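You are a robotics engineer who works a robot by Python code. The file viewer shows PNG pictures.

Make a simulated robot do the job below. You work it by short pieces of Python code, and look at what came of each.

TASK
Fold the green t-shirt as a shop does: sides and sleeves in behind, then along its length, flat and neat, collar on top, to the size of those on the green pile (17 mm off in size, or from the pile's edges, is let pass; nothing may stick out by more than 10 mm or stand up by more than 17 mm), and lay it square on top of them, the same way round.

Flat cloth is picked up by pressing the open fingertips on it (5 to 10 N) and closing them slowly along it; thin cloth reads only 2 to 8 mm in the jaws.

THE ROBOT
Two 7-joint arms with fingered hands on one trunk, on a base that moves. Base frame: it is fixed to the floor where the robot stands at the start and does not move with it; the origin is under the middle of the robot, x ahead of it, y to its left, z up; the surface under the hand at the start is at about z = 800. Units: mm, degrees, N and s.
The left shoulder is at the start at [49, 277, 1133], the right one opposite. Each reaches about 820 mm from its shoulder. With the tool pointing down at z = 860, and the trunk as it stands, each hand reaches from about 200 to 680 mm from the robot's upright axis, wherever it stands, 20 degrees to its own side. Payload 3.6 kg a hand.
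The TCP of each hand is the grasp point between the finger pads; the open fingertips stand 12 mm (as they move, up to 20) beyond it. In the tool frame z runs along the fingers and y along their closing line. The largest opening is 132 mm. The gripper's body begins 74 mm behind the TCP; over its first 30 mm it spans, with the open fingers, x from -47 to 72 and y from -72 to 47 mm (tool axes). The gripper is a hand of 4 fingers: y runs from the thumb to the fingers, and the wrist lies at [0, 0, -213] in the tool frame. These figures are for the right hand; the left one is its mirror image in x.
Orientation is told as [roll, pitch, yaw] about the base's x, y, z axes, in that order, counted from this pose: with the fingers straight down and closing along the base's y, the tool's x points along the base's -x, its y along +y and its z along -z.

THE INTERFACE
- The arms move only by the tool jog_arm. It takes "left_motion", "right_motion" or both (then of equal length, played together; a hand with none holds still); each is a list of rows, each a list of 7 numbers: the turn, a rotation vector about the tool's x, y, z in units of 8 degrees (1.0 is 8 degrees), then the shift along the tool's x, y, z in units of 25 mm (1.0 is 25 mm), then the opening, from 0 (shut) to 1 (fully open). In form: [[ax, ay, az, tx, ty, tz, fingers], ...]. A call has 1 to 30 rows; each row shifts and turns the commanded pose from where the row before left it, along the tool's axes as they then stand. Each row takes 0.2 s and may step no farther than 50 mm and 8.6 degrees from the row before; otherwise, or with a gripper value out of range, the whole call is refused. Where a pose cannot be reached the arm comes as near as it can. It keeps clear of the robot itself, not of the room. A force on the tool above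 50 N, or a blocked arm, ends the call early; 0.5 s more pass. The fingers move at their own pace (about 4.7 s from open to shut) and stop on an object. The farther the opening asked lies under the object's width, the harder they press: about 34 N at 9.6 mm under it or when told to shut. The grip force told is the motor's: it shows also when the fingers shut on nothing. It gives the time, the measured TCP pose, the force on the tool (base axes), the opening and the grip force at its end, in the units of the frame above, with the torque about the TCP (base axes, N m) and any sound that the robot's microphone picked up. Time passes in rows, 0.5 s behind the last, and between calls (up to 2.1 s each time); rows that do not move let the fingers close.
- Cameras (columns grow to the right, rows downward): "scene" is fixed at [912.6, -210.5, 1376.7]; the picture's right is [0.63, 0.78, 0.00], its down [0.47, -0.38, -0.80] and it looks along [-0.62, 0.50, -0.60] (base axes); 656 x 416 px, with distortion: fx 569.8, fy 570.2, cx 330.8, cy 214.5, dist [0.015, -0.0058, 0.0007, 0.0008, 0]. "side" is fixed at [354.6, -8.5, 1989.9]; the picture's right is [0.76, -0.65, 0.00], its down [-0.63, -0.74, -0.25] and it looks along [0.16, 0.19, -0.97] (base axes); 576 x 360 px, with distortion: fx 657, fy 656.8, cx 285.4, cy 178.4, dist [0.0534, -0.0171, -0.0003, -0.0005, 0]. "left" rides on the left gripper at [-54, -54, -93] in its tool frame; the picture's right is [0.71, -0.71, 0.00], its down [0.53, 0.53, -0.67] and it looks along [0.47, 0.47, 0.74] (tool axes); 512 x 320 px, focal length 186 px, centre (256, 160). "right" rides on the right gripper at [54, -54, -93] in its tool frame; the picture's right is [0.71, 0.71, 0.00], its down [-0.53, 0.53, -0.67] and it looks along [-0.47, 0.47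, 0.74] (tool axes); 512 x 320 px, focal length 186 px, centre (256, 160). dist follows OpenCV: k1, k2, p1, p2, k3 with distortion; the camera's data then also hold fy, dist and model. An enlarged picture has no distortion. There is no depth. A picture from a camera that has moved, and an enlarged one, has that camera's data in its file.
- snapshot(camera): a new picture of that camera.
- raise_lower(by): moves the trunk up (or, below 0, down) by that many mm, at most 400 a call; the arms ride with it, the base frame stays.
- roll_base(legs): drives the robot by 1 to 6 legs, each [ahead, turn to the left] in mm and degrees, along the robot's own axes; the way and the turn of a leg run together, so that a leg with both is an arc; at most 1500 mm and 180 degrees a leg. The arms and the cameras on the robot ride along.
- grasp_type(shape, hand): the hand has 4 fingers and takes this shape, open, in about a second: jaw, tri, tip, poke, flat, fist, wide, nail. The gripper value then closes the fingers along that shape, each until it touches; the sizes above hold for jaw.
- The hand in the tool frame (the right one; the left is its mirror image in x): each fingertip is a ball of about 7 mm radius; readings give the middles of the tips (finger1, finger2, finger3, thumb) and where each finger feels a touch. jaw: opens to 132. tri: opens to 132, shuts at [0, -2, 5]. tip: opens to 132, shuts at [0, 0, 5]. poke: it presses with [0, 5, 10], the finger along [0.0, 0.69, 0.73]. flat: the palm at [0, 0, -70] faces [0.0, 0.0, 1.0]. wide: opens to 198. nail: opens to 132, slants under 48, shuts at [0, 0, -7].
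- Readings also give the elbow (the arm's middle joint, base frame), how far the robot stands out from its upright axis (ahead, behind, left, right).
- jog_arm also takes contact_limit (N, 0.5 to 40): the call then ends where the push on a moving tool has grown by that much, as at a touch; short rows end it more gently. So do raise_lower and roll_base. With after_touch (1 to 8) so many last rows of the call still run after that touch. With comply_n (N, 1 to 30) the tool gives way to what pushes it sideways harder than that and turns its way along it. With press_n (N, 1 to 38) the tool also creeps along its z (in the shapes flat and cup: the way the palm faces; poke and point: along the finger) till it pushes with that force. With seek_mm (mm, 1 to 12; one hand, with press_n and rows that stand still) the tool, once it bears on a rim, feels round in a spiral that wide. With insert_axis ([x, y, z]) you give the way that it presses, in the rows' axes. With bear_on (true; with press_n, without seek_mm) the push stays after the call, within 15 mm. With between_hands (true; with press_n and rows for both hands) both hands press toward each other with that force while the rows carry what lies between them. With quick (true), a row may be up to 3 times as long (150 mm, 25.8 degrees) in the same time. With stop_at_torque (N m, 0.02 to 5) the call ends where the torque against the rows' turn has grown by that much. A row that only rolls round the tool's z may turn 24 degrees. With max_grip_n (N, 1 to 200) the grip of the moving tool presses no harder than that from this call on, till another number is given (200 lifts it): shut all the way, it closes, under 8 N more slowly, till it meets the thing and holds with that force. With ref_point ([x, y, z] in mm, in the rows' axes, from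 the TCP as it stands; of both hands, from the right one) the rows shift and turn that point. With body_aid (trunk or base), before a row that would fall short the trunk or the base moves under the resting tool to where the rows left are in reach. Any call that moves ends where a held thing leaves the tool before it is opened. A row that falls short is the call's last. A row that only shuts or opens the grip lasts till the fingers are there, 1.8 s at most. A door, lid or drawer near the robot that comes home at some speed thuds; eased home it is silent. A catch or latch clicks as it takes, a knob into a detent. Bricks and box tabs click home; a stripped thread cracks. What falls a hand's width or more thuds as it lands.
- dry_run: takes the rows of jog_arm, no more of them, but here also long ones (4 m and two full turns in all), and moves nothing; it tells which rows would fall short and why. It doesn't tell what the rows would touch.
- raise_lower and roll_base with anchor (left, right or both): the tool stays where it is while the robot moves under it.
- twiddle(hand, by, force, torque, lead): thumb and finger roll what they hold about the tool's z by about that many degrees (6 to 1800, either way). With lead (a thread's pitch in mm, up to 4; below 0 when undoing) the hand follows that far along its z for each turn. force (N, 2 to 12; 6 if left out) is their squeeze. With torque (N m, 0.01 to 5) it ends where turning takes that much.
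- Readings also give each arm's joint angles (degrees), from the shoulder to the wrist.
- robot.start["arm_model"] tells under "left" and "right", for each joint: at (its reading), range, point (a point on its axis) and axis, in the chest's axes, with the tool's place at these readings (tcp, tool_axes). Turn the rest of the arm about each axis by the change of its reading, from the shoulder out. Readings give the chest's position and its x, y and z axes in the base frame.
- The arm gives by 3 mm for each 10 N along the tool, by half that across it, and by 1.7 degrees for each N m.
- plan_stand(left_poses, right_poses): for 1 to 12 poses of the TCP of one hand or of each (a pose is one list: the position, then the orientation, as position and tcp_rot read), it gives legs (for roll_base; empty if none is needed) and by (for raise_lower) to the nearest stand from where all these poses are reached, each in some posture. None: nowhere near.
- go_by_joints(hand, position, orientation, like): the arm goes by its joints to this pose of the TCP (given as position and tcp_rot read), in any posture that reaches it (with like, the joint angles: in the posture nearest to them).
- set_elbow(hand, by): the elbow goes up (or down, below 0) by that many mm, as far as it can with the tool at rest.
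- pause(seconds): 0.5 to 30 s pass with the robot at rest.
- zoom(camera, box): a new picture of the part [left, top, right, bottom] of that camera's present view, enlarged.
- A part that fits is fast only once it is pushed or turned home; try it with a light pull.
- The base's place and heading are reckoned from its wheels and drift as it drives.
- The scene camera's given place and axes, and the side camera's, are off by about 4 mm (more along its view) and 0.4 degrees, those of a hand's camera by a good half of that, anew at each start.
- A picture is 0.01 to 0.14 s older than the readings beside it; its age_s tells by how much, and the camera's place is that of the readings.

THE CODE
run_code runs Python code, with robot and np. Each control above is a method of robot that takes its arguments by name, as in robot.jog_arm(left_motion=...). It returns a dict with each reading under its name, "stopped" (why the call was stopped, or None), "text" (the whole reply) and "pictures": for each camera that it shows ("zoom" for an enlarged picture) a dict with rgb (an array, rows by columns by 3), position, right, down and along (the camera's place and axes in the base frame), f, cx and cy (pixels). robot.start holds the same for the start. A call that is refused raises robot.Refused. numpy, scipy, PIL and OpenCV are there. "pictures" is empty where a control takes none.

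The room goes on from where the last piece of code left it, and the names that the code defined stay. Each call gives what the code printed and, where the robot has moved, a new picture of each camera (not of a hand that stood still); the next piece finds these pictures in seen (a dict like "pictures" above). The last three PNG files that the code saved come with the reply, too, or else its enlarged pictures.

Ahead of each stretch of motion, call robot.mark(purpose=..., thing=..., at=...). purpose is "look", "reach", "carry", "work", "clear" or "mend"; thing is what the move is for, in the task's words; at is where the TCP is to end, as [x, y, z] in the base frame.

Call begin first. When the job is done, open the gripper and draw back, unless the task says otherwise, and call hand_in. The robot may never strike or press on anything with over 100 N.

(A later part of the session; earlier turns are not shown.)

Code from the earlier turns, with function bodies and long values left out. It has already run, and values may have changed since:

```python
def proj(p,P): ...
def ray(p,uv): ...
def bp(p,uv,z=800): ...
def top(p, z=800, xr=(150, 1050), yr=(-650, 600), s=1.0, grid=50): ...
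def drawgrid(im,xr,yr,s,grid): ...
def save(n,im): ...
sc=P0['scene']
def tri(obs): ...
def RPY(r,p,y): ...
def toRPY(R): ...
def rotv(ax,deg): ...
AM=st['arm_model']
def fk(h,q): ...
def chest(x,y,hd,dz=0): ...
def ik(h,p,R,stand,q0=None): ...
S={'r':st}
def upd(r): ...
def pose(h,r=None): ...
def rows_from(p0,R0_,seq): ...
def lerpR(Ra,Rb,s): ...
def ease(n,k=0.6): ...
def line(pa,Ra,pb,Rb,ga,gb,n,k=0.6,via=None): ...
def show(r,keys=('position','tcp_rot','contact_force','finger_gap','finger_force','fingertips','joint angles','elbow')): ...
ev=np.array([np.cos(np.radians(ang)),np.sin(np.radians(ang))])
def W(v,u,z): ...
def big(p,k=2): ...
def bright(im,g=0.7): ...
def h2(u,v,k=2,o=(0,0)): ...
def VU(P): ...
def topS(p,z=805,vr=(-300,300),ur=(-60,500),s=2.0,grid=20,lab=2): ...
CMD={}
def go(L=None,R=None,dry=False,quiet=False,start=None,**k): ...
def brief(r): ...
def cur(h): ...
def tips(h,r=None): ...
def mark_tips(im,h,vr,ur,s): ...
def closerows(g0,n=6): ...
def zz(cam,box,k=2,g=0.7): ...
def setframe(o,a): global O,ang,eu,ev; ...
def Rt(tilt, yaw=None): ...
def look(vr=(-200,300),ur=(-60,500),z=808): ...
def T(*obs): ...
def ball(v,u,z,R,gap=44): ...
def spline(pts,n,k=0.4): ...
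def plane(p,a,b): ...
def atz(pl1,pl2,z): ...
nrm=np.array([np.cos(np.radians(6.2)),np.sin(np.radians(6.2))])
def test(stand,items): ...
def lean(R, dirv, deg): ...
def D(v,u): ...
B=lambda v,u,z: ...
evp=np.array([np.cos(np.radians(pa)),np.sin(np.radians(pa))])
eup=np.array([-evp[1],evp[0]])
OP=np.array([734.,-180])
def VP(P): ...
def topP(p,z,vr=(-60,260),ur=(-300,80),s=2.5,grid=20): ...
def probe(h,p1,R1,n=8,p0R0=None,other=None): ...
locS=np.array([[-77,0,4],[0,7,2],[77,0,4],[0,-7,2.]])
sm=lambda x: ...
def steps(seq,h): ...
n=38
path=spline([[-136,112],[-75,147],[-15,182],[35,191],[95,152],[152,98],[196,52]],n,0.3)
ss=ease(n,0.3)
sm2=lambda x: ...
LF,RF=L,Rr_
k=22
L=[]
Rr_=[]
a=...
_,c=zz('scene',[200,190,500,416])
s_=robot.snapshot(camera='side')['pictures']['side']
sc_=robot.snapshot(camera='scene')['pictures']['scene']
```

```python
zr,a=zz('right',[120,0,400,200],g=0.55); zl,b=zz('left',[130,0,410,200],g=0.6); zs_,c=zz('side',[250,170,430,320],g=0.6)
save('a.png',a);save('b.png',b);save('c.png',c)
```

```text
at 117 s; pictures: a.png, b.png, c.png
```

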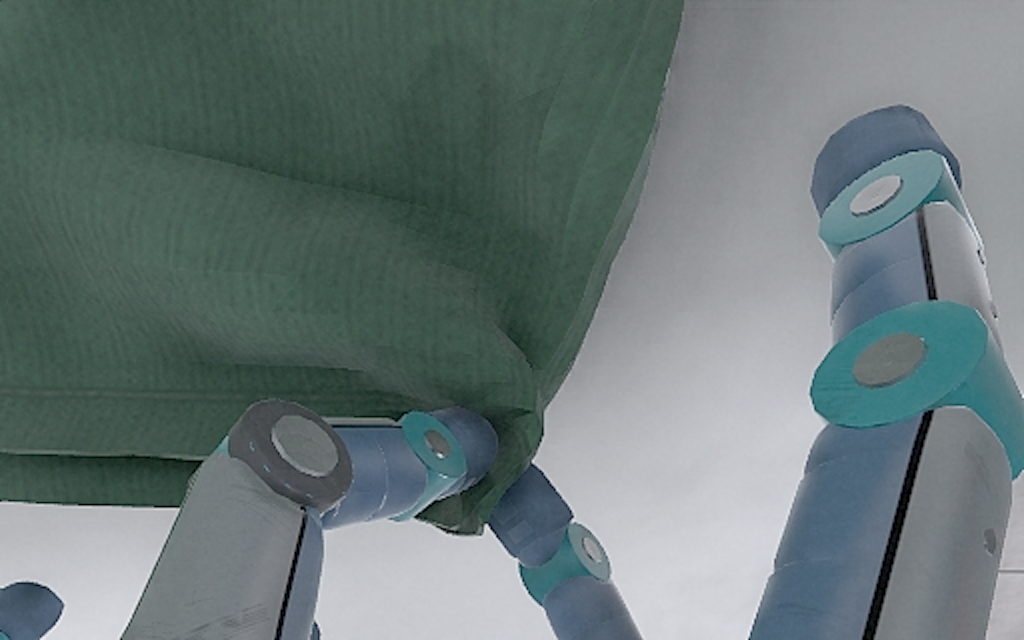

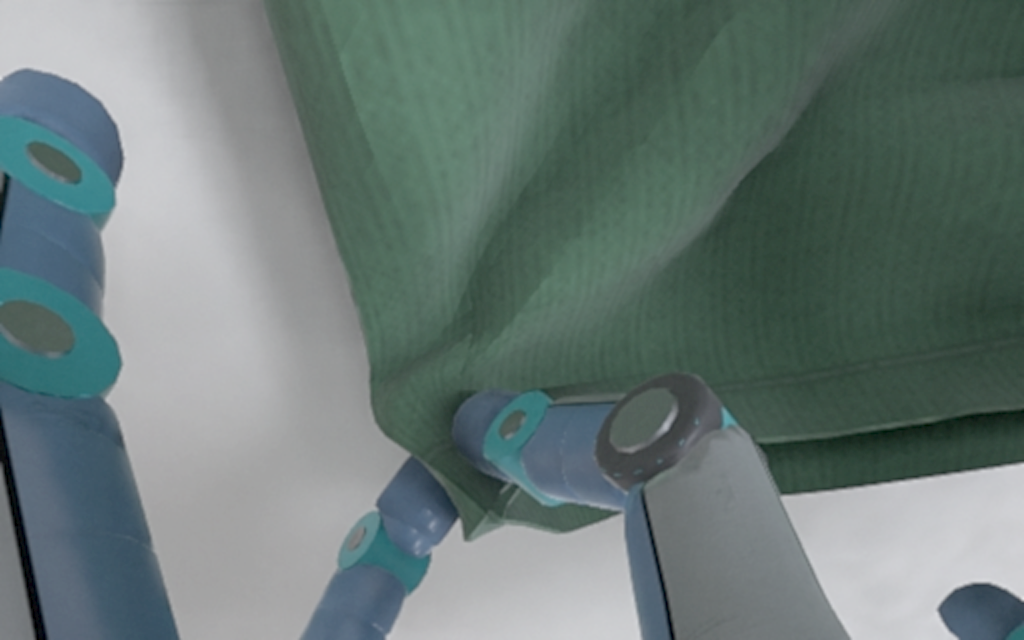

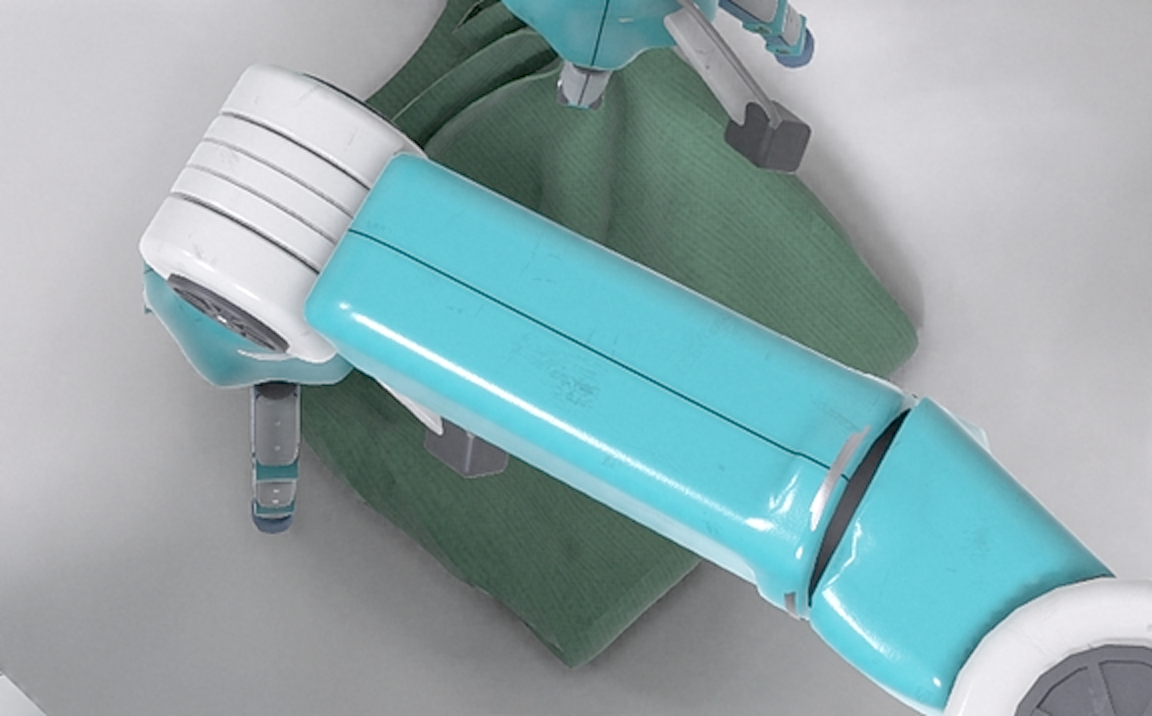

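```python
scn=robot.snapshot(camera='scene')['pictures']['scene']
zr,a=zz('right',[400,40,512,200],g=0.6); zsn,b=zz('scene',[10,170,290,380],g=0.7)
save('a.png',a);save('b.png',b)
print(S['r']['robot x, y, heading'])
```

```text
[167.1, 11.1, 6.0]
at 120 s; pictures: a.png, b.png
```

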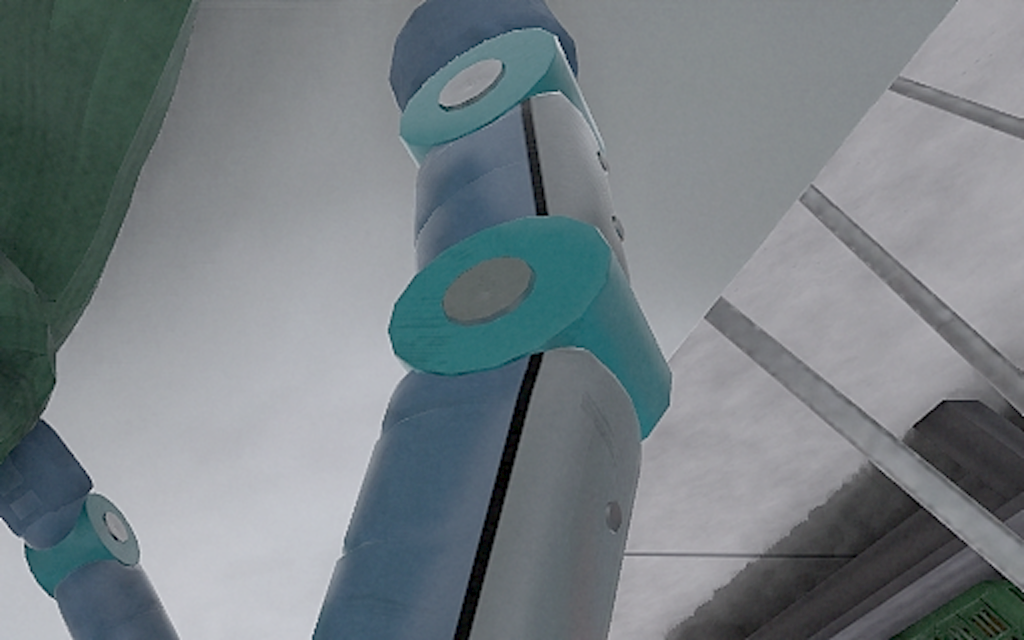

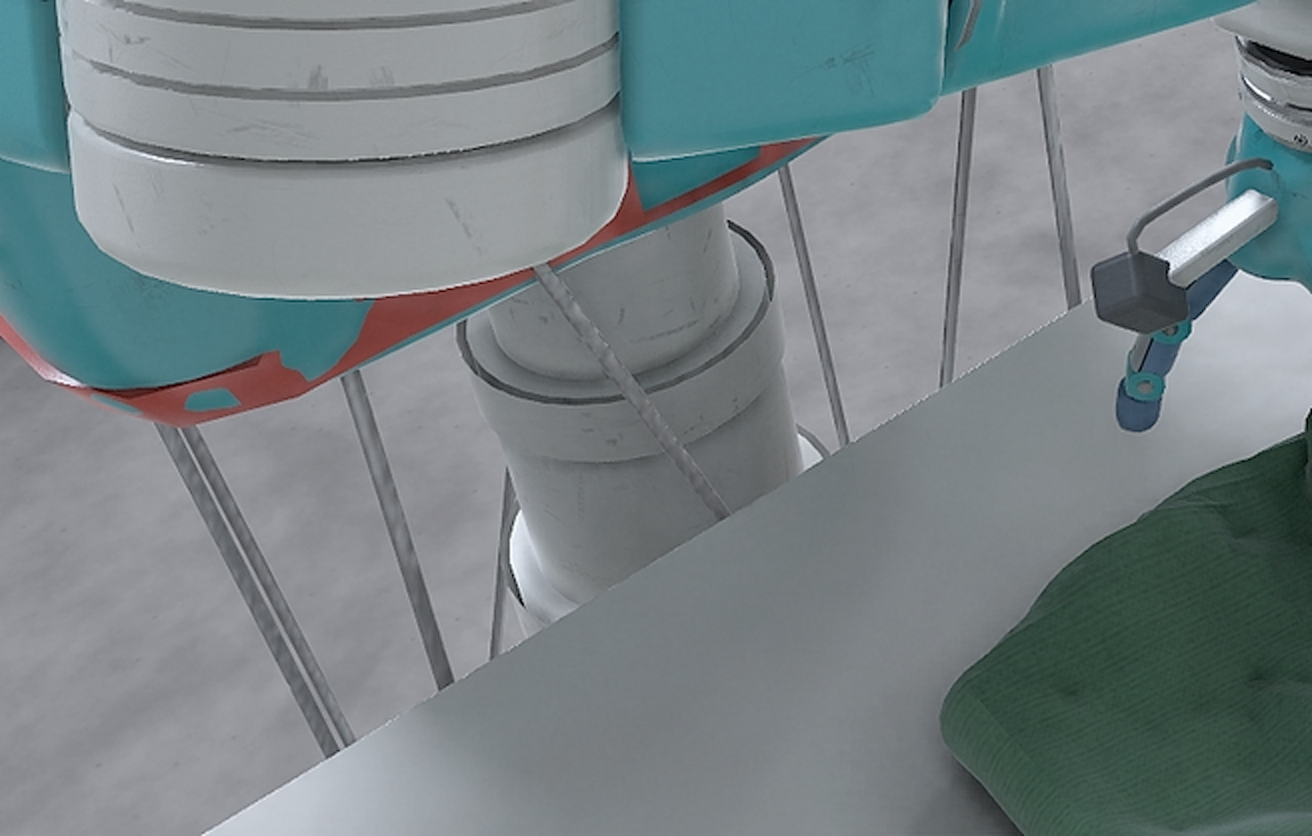

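```python
def inrobot(p,b):
    q=dict(p); Rz=rotv([0,0,1],-b[2])
    q['position']=Rz@(np.array(p['position'])-[b[0],b[1],0])
    for k_ in ('right','down','along'): q[k_]=Rz@np.array(p[k_])
    return q
b1=[167.1,11.1,6.0]; b0=[-2.1,-0.2,0.1]
S0=inrobot(sc,b0); S1=inrobot(zsn,b1); Rc_=inrobot(zr,b1)
W0={'A':((398,285),(437,545)),'B':((384,290),(389,572)),'C':((305,320),(374,580)),'F':((115,340),(325,615))}
W1={'A':((1045,70),(1073,305)),'B':((968,92),(945,385)),'C':((785,168),(843,443)),'F':((540,268),(724,517))}
WR={'A':((715,310),(1024,578)),'B':((808,193),(1024,405)),'C':((897,85),(1024,130))}
for k_ in 'ABCF':
    p0_=plane(S0,*[h2(*x) for x in W0[k_]]); p1_=plane(S1,*[h2(*x) for x in W1[k_]])
    print(k_,'scene-scene',atz(p0_,p1_,880),atz(p0_,p1_,780))
    if k_ in WR:
        p2_=plane(Rc_,*[h2(*x) for x in WR[k_]]); print(k_,'scene-right',atz(p1_,p2_,880),atz(p1_,p2_,780))
```

```text
A scene-scene [ 65. 171. 880.] [ 77. 165. 780.]
A scene-right [ 98. 148. 880.] [117. 137. 780.]
B scene-scene [  3. 191. 880.] [-19. 189. 780.]
B scene-right [ 32. 167. 880.] [ 14. 161. 780.]
C scene-scene [-123.  141.  880.] [-133.  148.  780.]
C scene-right [-77. 117. 880.] [-83. 123. 780.]
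F scene-scene [ 69. -62. 880.] [ 76. -33. 780.]
at 120 s; pictures: none, as the robot has not moved
```

```python
tn=np.array([-nrm[1],nrm[0]])
def WP(v,u,z): return np.r_[OP+v*evp+u*eup,z]
def mkstand(t,th,lim=306):
    n_=lim-120*np.cos(np.radians(th))-140*abs(np.sin(np.radians(th))); xy=n_*nrm+t*tn
    return (xy[0],xy[1],6.2+th)
def shoulder(h,stand): c,Rc=chest(*stand[:3]); return c+Rc@np.array(AM[h]['point'][1])
def autolean(h,p,yaw,stand,dmax=572,off=0,mn=0):
    sh=shoulder(h,stand); dv=rotv([0,0,1],off)[:2,:2]@(sh-p)[:2]
    for le in np.arange(mn,91,1.):
        R=lean(RPY(0,0,yaw),dv,le)
        if np.linalg.norm(p-213*R[:,2]-sh)<=dmax: return R,le
    return R,99
def tocur(p,R,stand):
    b=S['r']['robot x, y, heading']; Rz=rotv([0,0,1],b[2]-stand[2])
    return Rz@(p-np.r_[stand[:2],0])+np.r_[b[:2],0],Rz@R
def drypath(Lk,Rk,stand,m=5):
    kw={}
    for h,K in (('left',Lk),('right',Rk)):
        p,R=pose(h); seq=[]
        for (p1,R1) in K:
            p1,R1=tocur(p1,R1,stand); seq+=line(p,R,p1,R1,0,0,m,k=0); p,R=p1,R1
        kw[h+'_motion']=rows_from(*pose(h),seq)
    return [x[:150] for x in robot.dry_run(**kw)['text'].split('\n') if 'fingertips' not in x]
for t_,th in [(-330,-10),(-330,-18),(-400,-4),(-400,-10),(-400,-16),(-460,-4),(-460,-10)]:
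    stand=mkstand(t_,th); Lk=[];Rk=[];les=[]
    for (u,z,yl,yr,dv) in [(5,1078,71.5,19.5,0),(-95,985,71.5,-32.5,0),(-190,885,71.5,-32.5,0),(-210,883,71.5,-32.5,22)]:
        p=WP(172+dv,u,z); R,le=autolean('left',p,yl,stand,580); Lk.append((p,R))
        p=WP(8-dv,u,z-5); R,le2=autolean('right',p,yr,stand,560,off=15); Rk.append((p,R)); les.append((int(le),int(le2)))
    # a hanging pose on the way
    c=np.r_[stand[:2],0]; Rz=rotv([0,0,1],stand[2])
    Lk=[(c+Rz@[500,20,1090],RPY(0,0,stand[2]+50))]+Lk; Rk=[(c+Rz@[335,20,1085],RPY(0,0,stand[2]+45))]+Rk
    print(t_,th,np.round(stand),les,drypath(Lk,Rk,stand))
```

```text
-330 -10 [ 198. -310.   -4.] [(20, 32), (30, 21), (56, 18), (99, 12)] ['left hand would fall short: row 23, 24, 25 (row 23: joint 5 at its end (1 is at the shoulder); short by 6.0 mm and 9.0 degrees; the last pose is in re']
-330 -18 [ 183. -312.  -12.] [(14, 47), (22, 36), (42, 36), (59, 28)] ['every row is in reach']
-400 -4 [ 219. -379.    2.] [(21, 34), (28, 20), (49, 13), (99, 6)] ['left hand would fall short: row 23, 24, 25 (row 23: joint 5 at its end (1 is at the shoulder); short by 4.0 mm and 7.0 degrees; another posture of the']
-400 -10 [ 206. -380.   -4.] [(17, 45), (23, 31), (41, 26), (56, 18)] ['every row is in reach']
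-400 -16 [ 194. -381.  -10.] [(12, 58), (18, 43), (34, 39), (46, 30)] ["right hand would fall short: row 10, 11 (row 10: the arm would meet the robot's body; short by 22.0 mm and 4.0 degrees; another posture of the arm rea"]
-460 -4 [ 225. -438.    2.] [(19, 47), (24, 30), (40, 21), (54, 13)] ['every row is in reach']
-460 -10 [ 212. -440.   -4.] [(15, 61), (20, 42), (33, 34), (45, 25)] ["right hand would fall short: row 10, 11 (row 10: the arm would meet the robot's body; short by 18.0 mm and 3.0 degrees; another posture of the arm rea"]
at 124 s; pictures: scene, side
```

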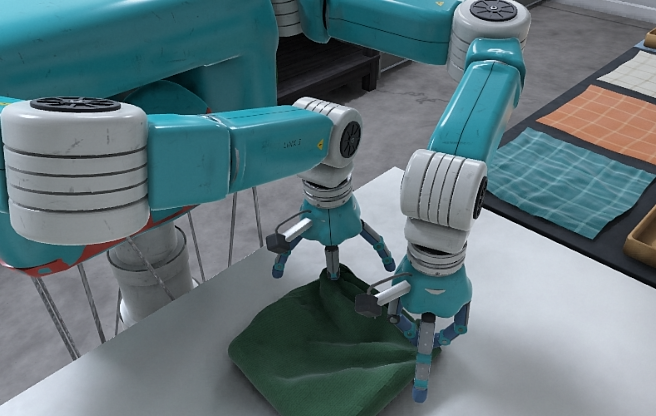

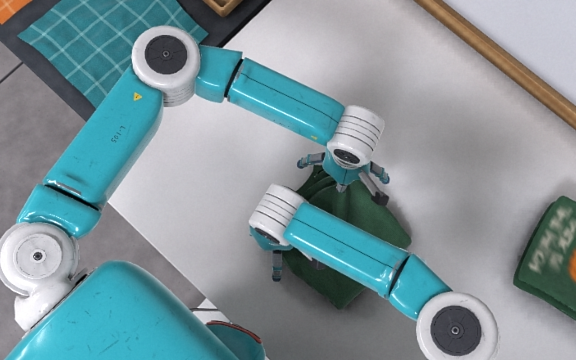

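```python
CMD['left']=CMD['right']=None
pl,Rl=pose('left');pr,Rr=pose('right')
RL=RPY(0,0,-51); RR=lean(RPY(0,0,54),D(0,-1),2); g40=40/132
robot.mark(purpose='work',thing='green t-shirt: lay the hem on the shoulders',at=W(99,206,838).tolist())
L=line(pl,Rl,W(99,204,838),RL,0,0,5); Rr_=line(pr,Rr,W(-58,210,833),RR,0,0,5)
L+=[(L[-1][0],RL,22/132)]*2; Rr_+=[(Rr_[-1][0],RR,22/132)]*2
L+=line(L[-1][0],RL,W(100,213,838),RL,22/132,g40,4); Rr_+=line(Rr_[-1][0],RR,W(-55,215,833),RR,22/132,g40,4)
d=go(L,Rr_,dry=True)
if 'every row' in d['text']:
    r=go(L,Rr_)
    zr,a=zz('right',[120,0,400,220],g=0.55); zl,b=zz('left',[130,0,410,220],g=0.6)
    _,c=zz('scene',[200,220,500,416]); save('a.png',a);save('b.png',b);save('c.png',c)
```

```text
every row is in reach
left fingertips at the last pose, as now bent (base frame): [[677.0, 120.0, 834.0], [634.0, 182.0, 837.0], [582.0, 237.0, 834.0], [623.0, 174.0, 835.0]]
right fingertips at the last pose, as now bent (base frame): [[430.0, 108.0, 827.0], [471.0, 173.0, 831.0], [519.0, 231.0, 831.0], [481.0, 165.0, 830.0]]
t 127.9 stopped None base [167.1, 11.1, 6.0] chest z 1116.5
left [629.5, 178.8, 837.7] vu [ 99.8 213.1] [-0.3, -0.2, -51.2] F [0.1, -0.2, -0.3] gap 40.3 grip 0.0 q [80.6, 39.0, -79.7, 90.9, -94.2, 79.8, -79.4]
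right [474.6, 169.9, 833.0] vu [-55.4 215.1] [1.2, -1.4, 54.0] F [0.3, -0.2, 0.0] gap 39.8 grip 0.1 q [100.6, 0.8, -92.0, 81.7, 95.5, -68.1, -38.8]
at 128 s; pictures: scene, right, left, side, a.png, b.png, c.png
```

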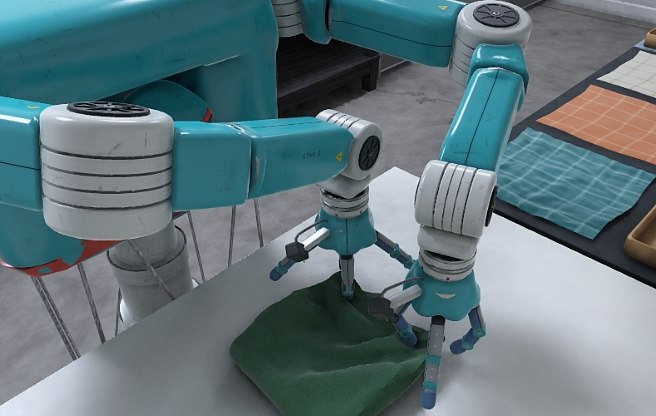

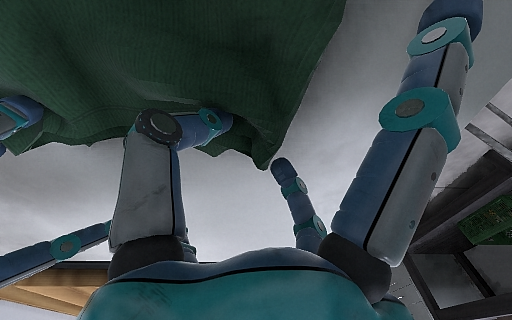

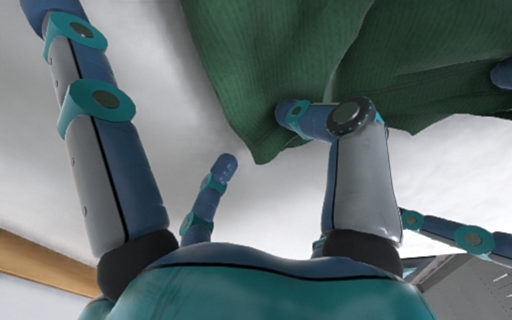

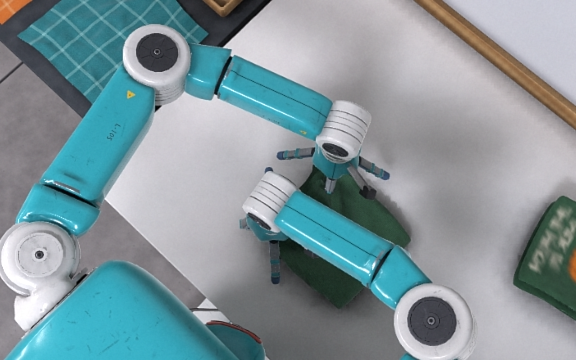

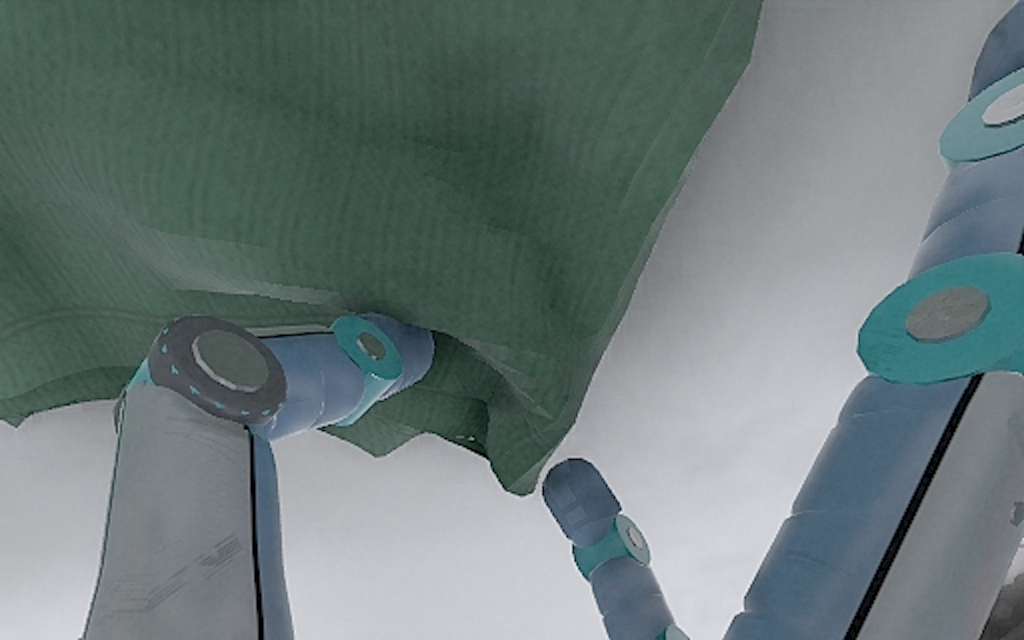

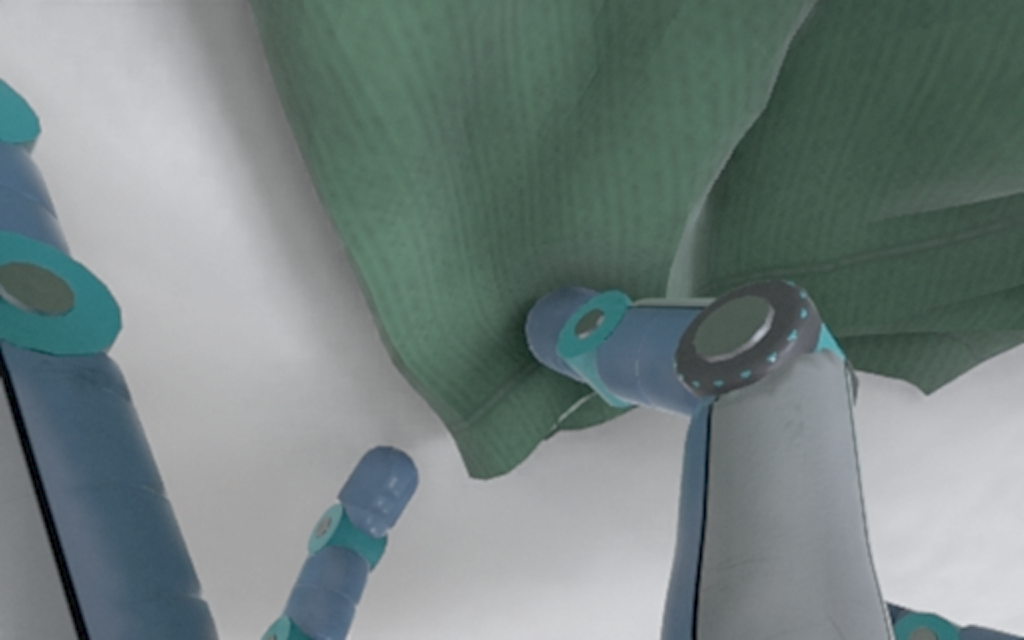

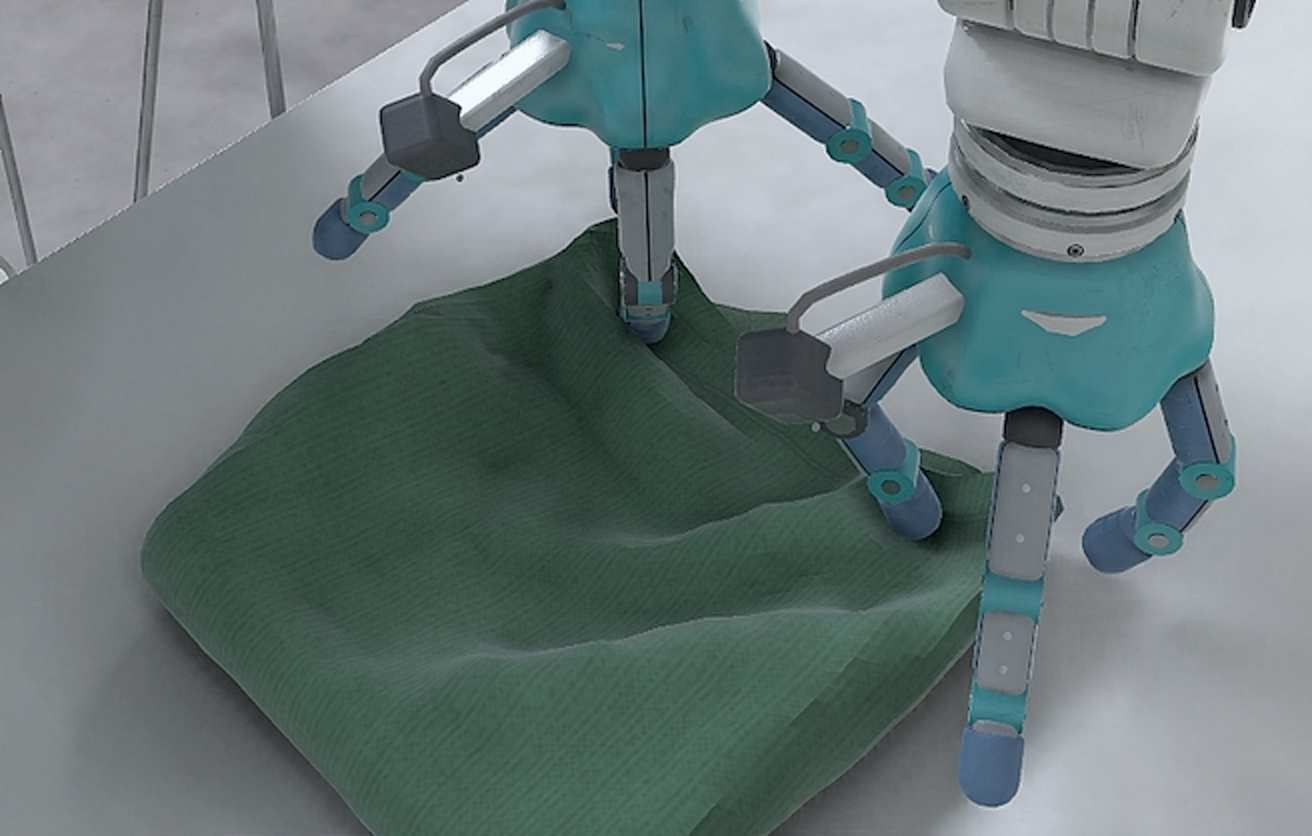

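```python
s_=robot.snapshot(camera='side')['pictures']['side']
zs=robot.zoom(camera='side',box=[200,20,420,160])['pictures']['zoom']
im=topS(s_,812,(-160,220),(-30,320),2.5,20)
im=mark_tips(im,'left',(-160,220),(-30,320),2.5); im=mark_tips(im,'right',(-160,220),(-30,320),2.5)
save('a.png',im)
l_=robot.snapshot(camera='left')['pictures']['left']; r_=robot.snapshot(camera='right')['pictures']['right']
save('b.png',np.vstack([bright(big(l_,2),0.7),bright(big(r_,2),0.7)]))
sc=robot.snapshot(camera='scene')['pictures']['scene']
save('c.png',bright(big(sc,2),0.8))
print(S['r']['text'])
```

```text
t: 127.9
left_position: [629.5, 178.8, 837.7]
left_tcp_rot: [-0.3, -0.2, -51.2]
left_contact_force: [0.1, -0.2, -0.3]
left_torque: [0.04, -0.01, 0.01]
left_finger_gap: 40.3
left_finger_force: 0.0
left_shape: tip
left_fingertips: [[-93.9, 0.2, -8.3], [0.4, 25.6, 5.1], [96.0, 0.0, -9.4], [-0.2, -26.8, 5.1]]
left_joint angles: [80.6, 39.0, -79.7, 90.9, -94.2, 79.8, -79.4]
left_elbow: [470.1, 416.0, 1105.1]
right_position: [474.6, 169.9, 833.0]
right_tcp_rot: [1.2, -1.4, 54.0]
right_contact_force: [0.3, -0.2, 0.0]
right_torque: [0.03, 0.04, 0.0]
right_finger_gap: 39.8
right_finger_force: 0.1
right_shape: tip
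right_fingertips: [[95.9, -0.1, -9.8], [-0.3, 26.3, 4.8], [-95.6, -0.9, -9.3], [-0.1, -27.6, 5.5]]
right_joint angles: [100.6, 0.8, -92.0, 81.7, 95.5, -68.1, -38.8]
right_elbow: [517.0, -107.1, 1143.9]
left joints allow a turn about the tool's z of: [90.0, -250.0]
right joints allow a turn about the tool's z of: [50.0, -130.0]
trunk travel left (down, up): [-393.0, 282.0]
robot x, y, heading: [167.1, 11.1, 6.0]
stands out: [540.0, 260.0, 440.0, 360.0]
chest position: [176.2, 6.3, 1116.5]
chest axes: [[0.9933, 0.1075, -0.0416], [-0.1076, 0.9942, -0.0001], [0.0414, 0.0045, 0.9991]]
at 128 s; pictures: a.png, b.png, c.png
```

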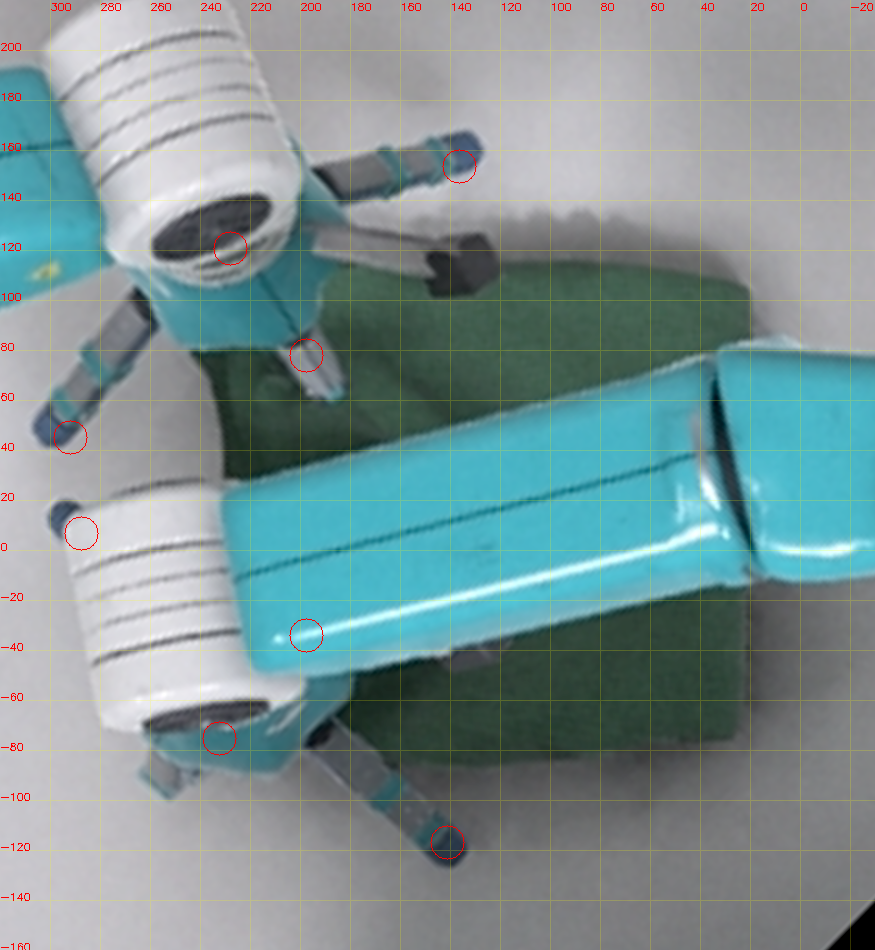

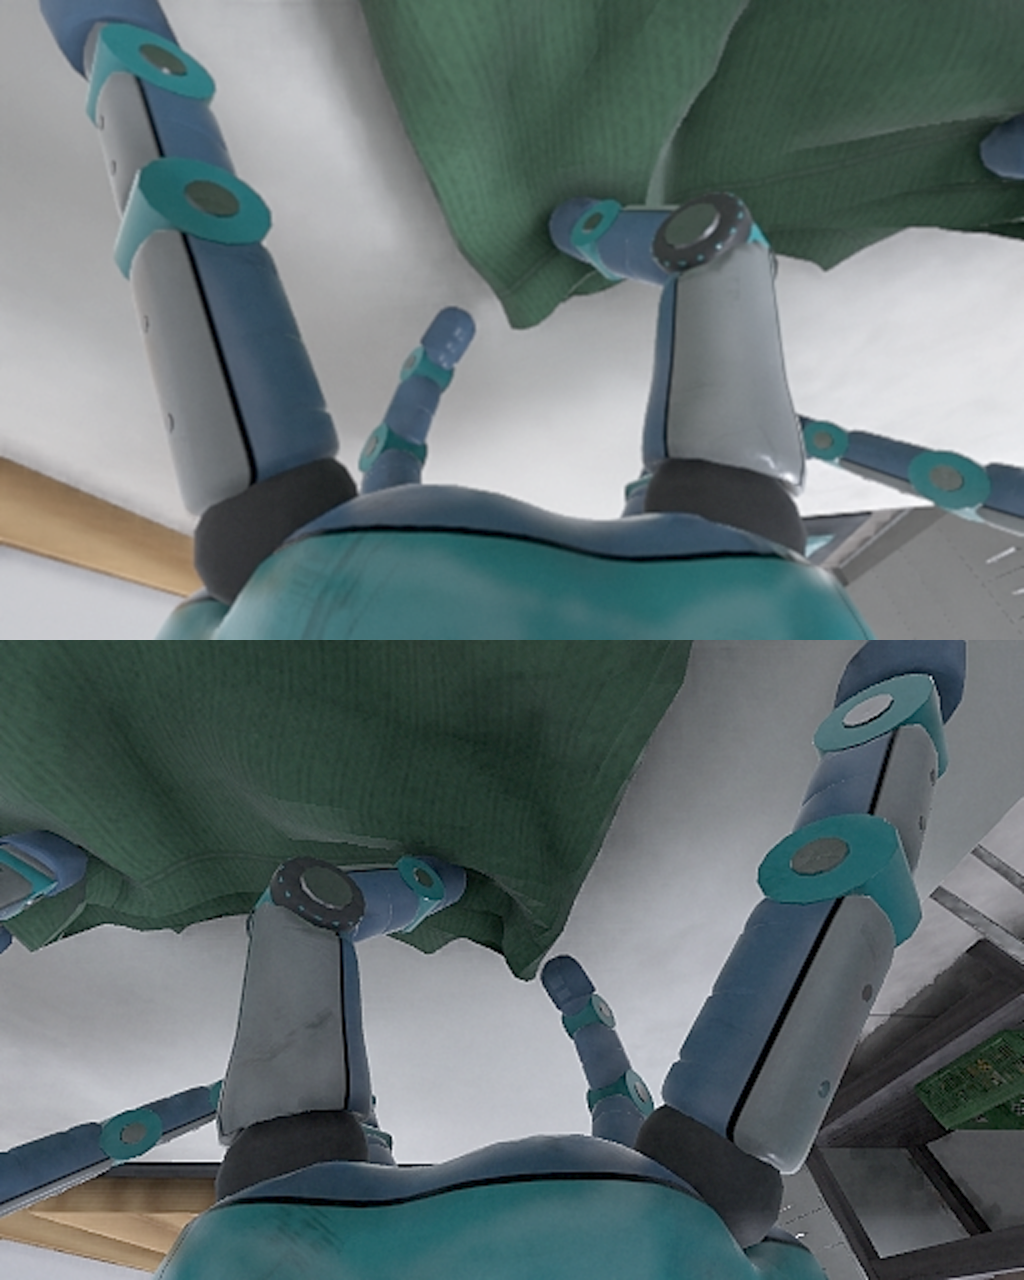

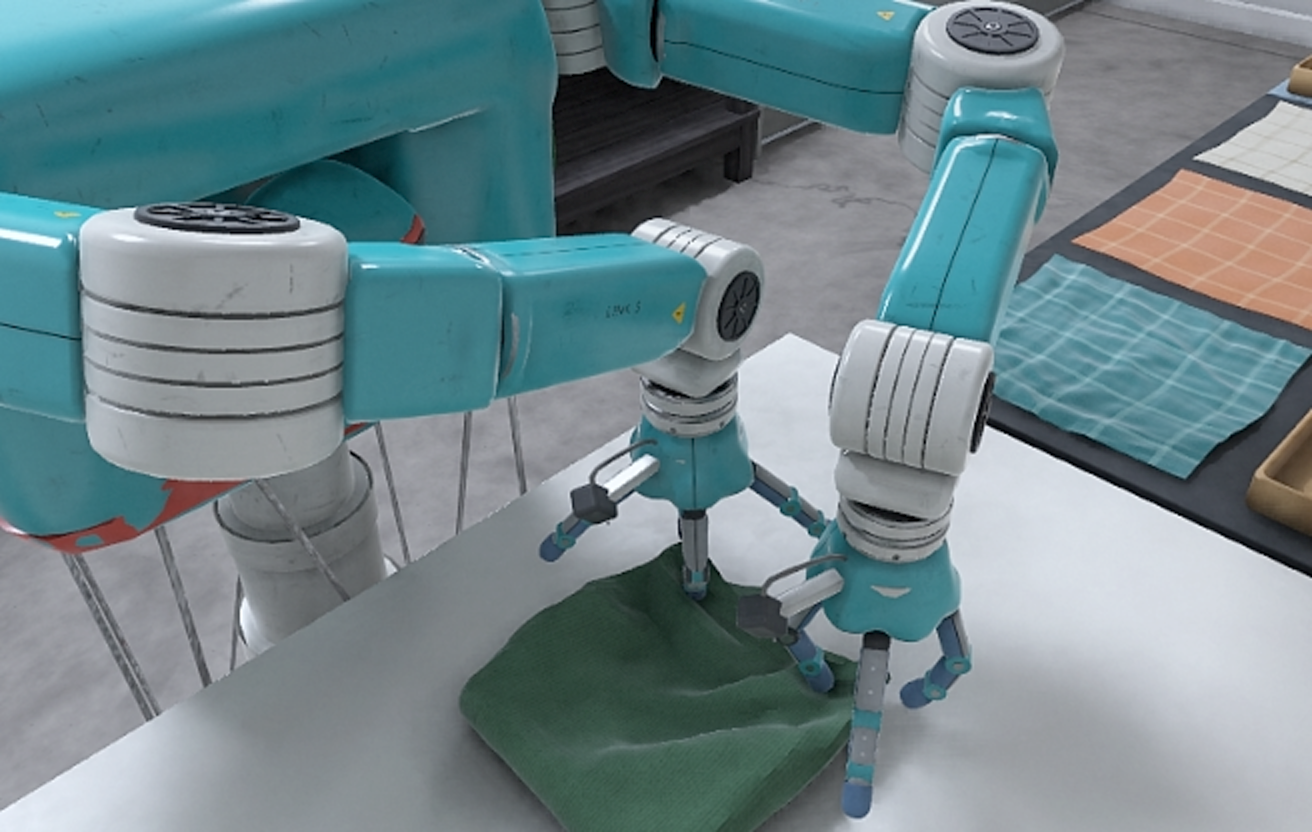

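```python
zl,iml=zz('left',[180,70,340,200],2,0.6)
zr,imr=zz('right',[170,80,330,210],2,0.6)
save('a.png',iml); save('b.png',imr)
print(iml.shape)
for h,pic in (('left',l_),('right',r_)):
    print(h,[ (VU(t)[0].tolist(),round(t[2],1)) for t in tips(h)])
a=topS(l_,822,(20,160),(150,290),5,10); a=mark_tips(a,'left',(20,160),(150,290),5)
b=topS(r_,822,(-120,20),(150,290),5,10); b=mark_tips(b,'right',(-120,20),(150,290),5)
save('c.png',np.hstack([a,b]))
```

```text
(640, 1024, 3)
left [([153.6, 136.2], np.float64(846.3)), ([120.6, 228.0], np.float64(832.5)), ([45.0, 292.0], np.float64(846.8)), ([77.9, 197.6], np.float64(832.7))]
right [([-116.9, 141.2], np.float64(840.4)), ([-75.3, 232.3], np.float64(828.8)), ([6.8, 287.4], np.float64(844.6)), ([-34.2, 197.6], np.float64(826.9))]
at 128 s; pictures: a.png, b.png, c.png
```

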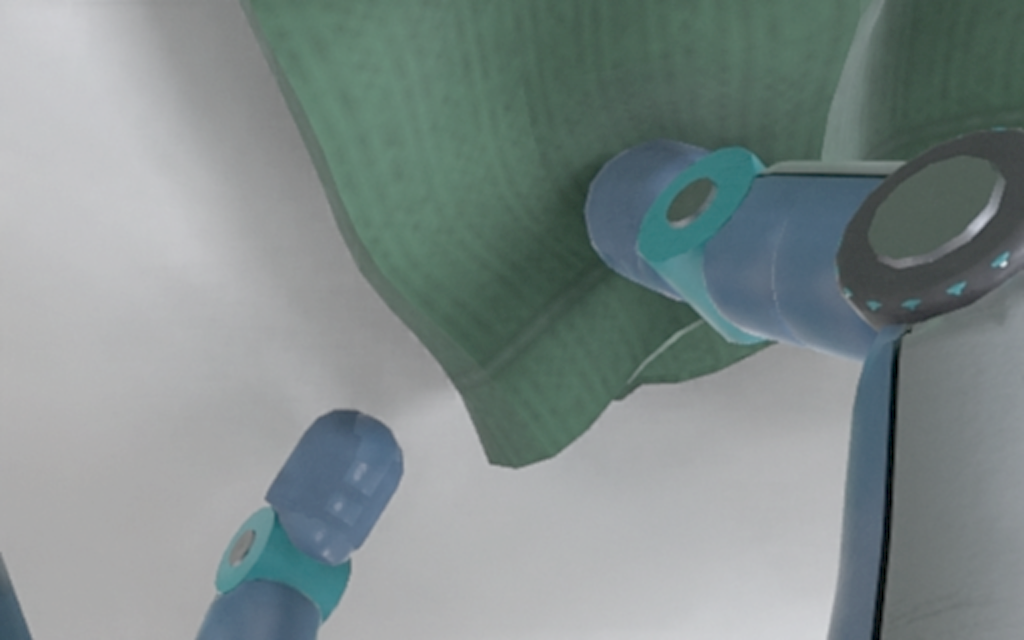

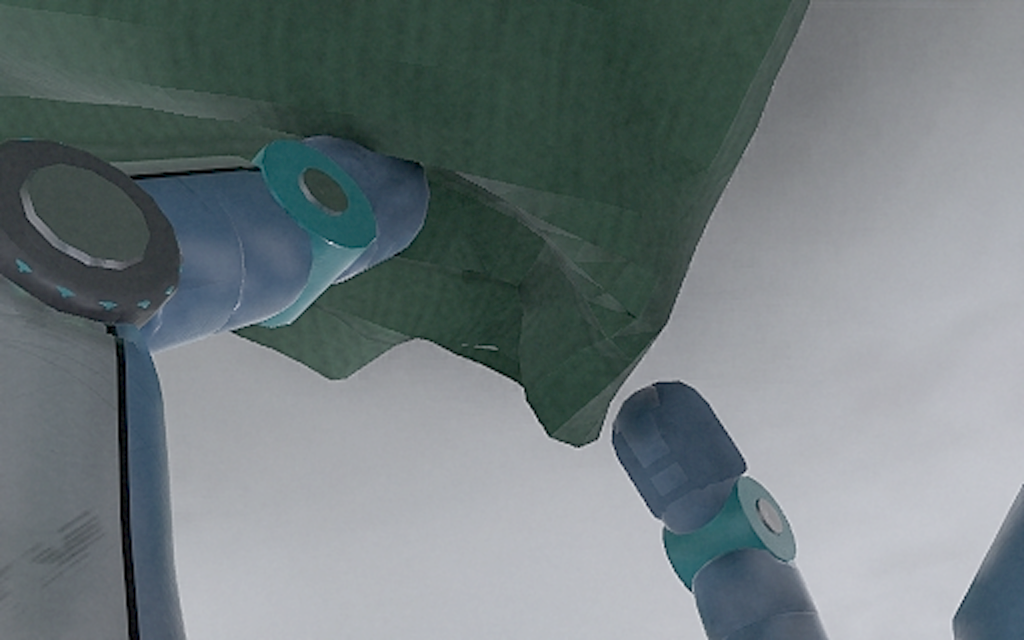

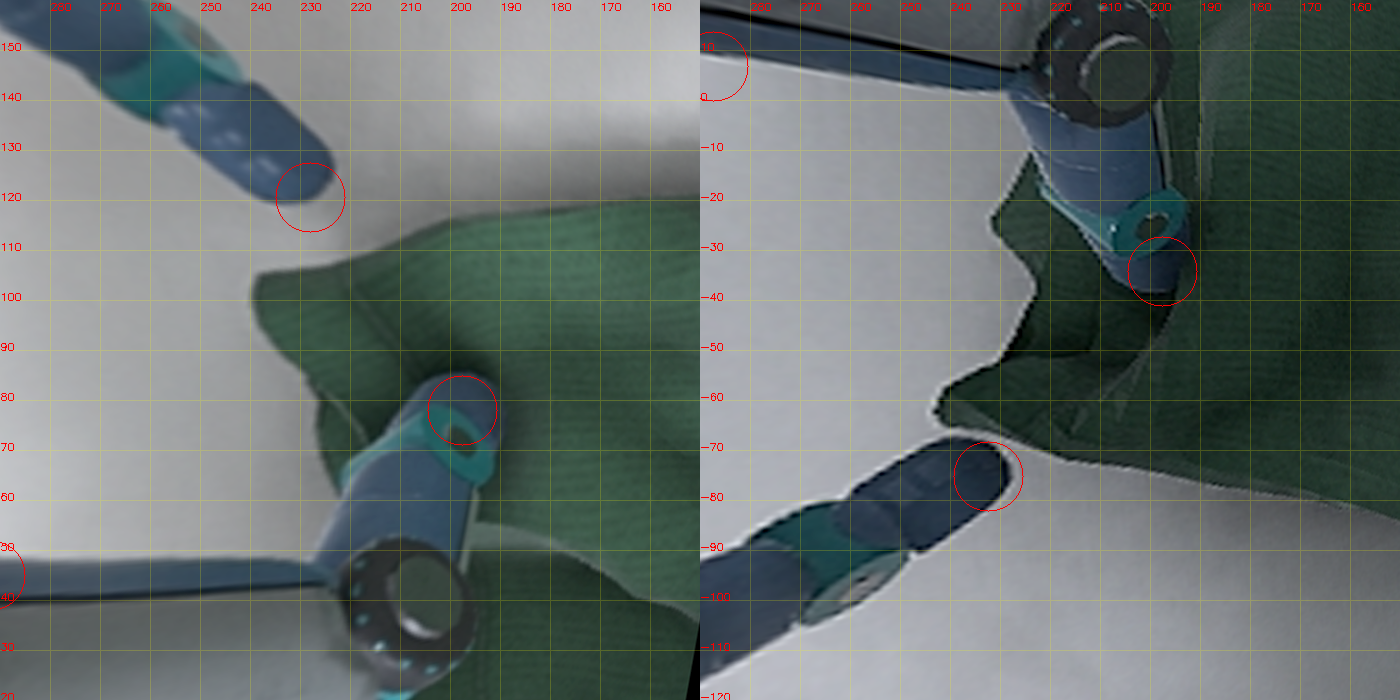

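```python
CMD['left']=CMD['right']=None
pl,Rl=pose('left'); pr,Rr=pose('right')
gl=W(97.5,213.5,820); gr=W(-53.0,215.2,814)
RLg=lean(RPY(0,0,-51),D(0.82,0.57),4)
RRg=lean(RPY(0,0,54),D(-1,0.2),3)
g=40/132
L=line(pl,Rl,gl,RLg,g,g,4); R_=line(pr,Rr,gr,RRg,g,g,4)
print(steps(L,'left'),steps(R_,'right'))
d=go(L,R_,dry=True)
```

```text
(np.float64(1.2), np.float64(5.6)) (np.float64(1.2), np.float64(6.0))
every row is in reach
left fingertips at the last pose, as now bent (base frame): [[687.0, 106.0, 828.0], [647.0, 195.0, 814.0], [567.0, 254.0, 830.0], [606.0, 162.0, 817.0]]
right fingertips at the last pose, as now bent (base frame): [[421.0, 92.0, 820.0], [456.0, 185.0, 808.0], [533.0, 248.0, 826.0], [499.0, 154.0, 810.0]]
at 128 s; pictures: scene, side
```

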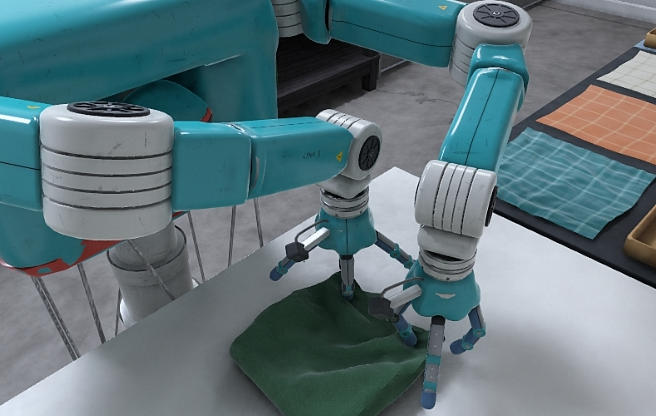

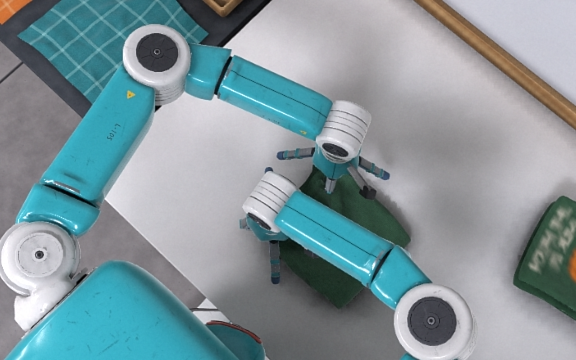

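```python
robot.mark(purpose='reach',thing='green t-shirt (collar-end corners)',at=[float(x) for x in gr])
r=go(L,R_)
still=[[0,0,0,0,0,0,g]]*5
r=upd(robot.jog_arm(left_motion=still,right_motion=still,press_n=6,max_grip_n=15)); CMD['left']=CMD['right']=None
brief(r)
for h in ('left','right'): print(h,[ (VU(t)[0].tolist(),round(t[2],1)) for t in tips(h)])
zl,iml=zz('left',[180,70,340,200],2,0.6)
zr,imr=zz('right',[170,80,330,210],2,0.6)
save('a.png',np.vstack([iml,imr]))
```

```text
t 129.5 stopped None base [167.1, 11.1, 6.0] chest z 1115.5
left [626.8, 178.5, 821.6] vu [ 97.1 213. ] [-4.1, 0.3, -50.9] F [0.3, 0.0, 2.7] gap 40.3 grip 0.0 q [78.6, 38.1, -79.3, 87.7, -91.8, 79.2, -82.4]
right [477.1, 169.6, 814.8] vu [-52.9 214.6] [-2.6, -1.6, 54.0] F [-0.2, 0.2, 1.0] gap 40.1 grip 0.1 q [94.6, -1.9, -88.6, 79.7, 86.2, -75.1, -37.1]
t 130.8 stopped None base [167.1, 11.1, 6.0] chest z 1115.5
left [626.8, 178.5, 821.0] vu [ 97.1 213. ] [-4.2, 0.2, -50.9] F [0.5, 0.1, 5.1] gap 39.4 grip 0.0 q [78.4, 38.1, -79.3, 87.6, -91.8, 79.0, -82.6]
right [477.2, 170.2, 812.8] vu [-52.8 215.2] [-2.8, -1.6, 54.0] F [-0.6, -0.7, 5.0] gap 40.1 grip 0.0 q [94.5, -2.2, -88.8, 79.2, 86.0, -75.1, -37.2]
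{'left_mean force': [0.67, 0.07, 4.65], 'right_mean force': [-0.16, -0.47, 3.44]}
left [([151.7, 136.6], np.float64(828.9)), ([117.4, 227.8], np.float64(814.0)), ([42.4, 291.9], np.float64(830.7)), ([75.5, 197.7], np.float64(818.1))]
right [([-114.8, 141.8], np.float64(819.9)), ([-72.4, 232.3], np.float64(806.7)), ([8.8, 287.9], np.float64(824.8)), ([-32.6, 198.2], np.float64(808.9))]
at 131 s; pictures: scene, right, left, side, a.png
```

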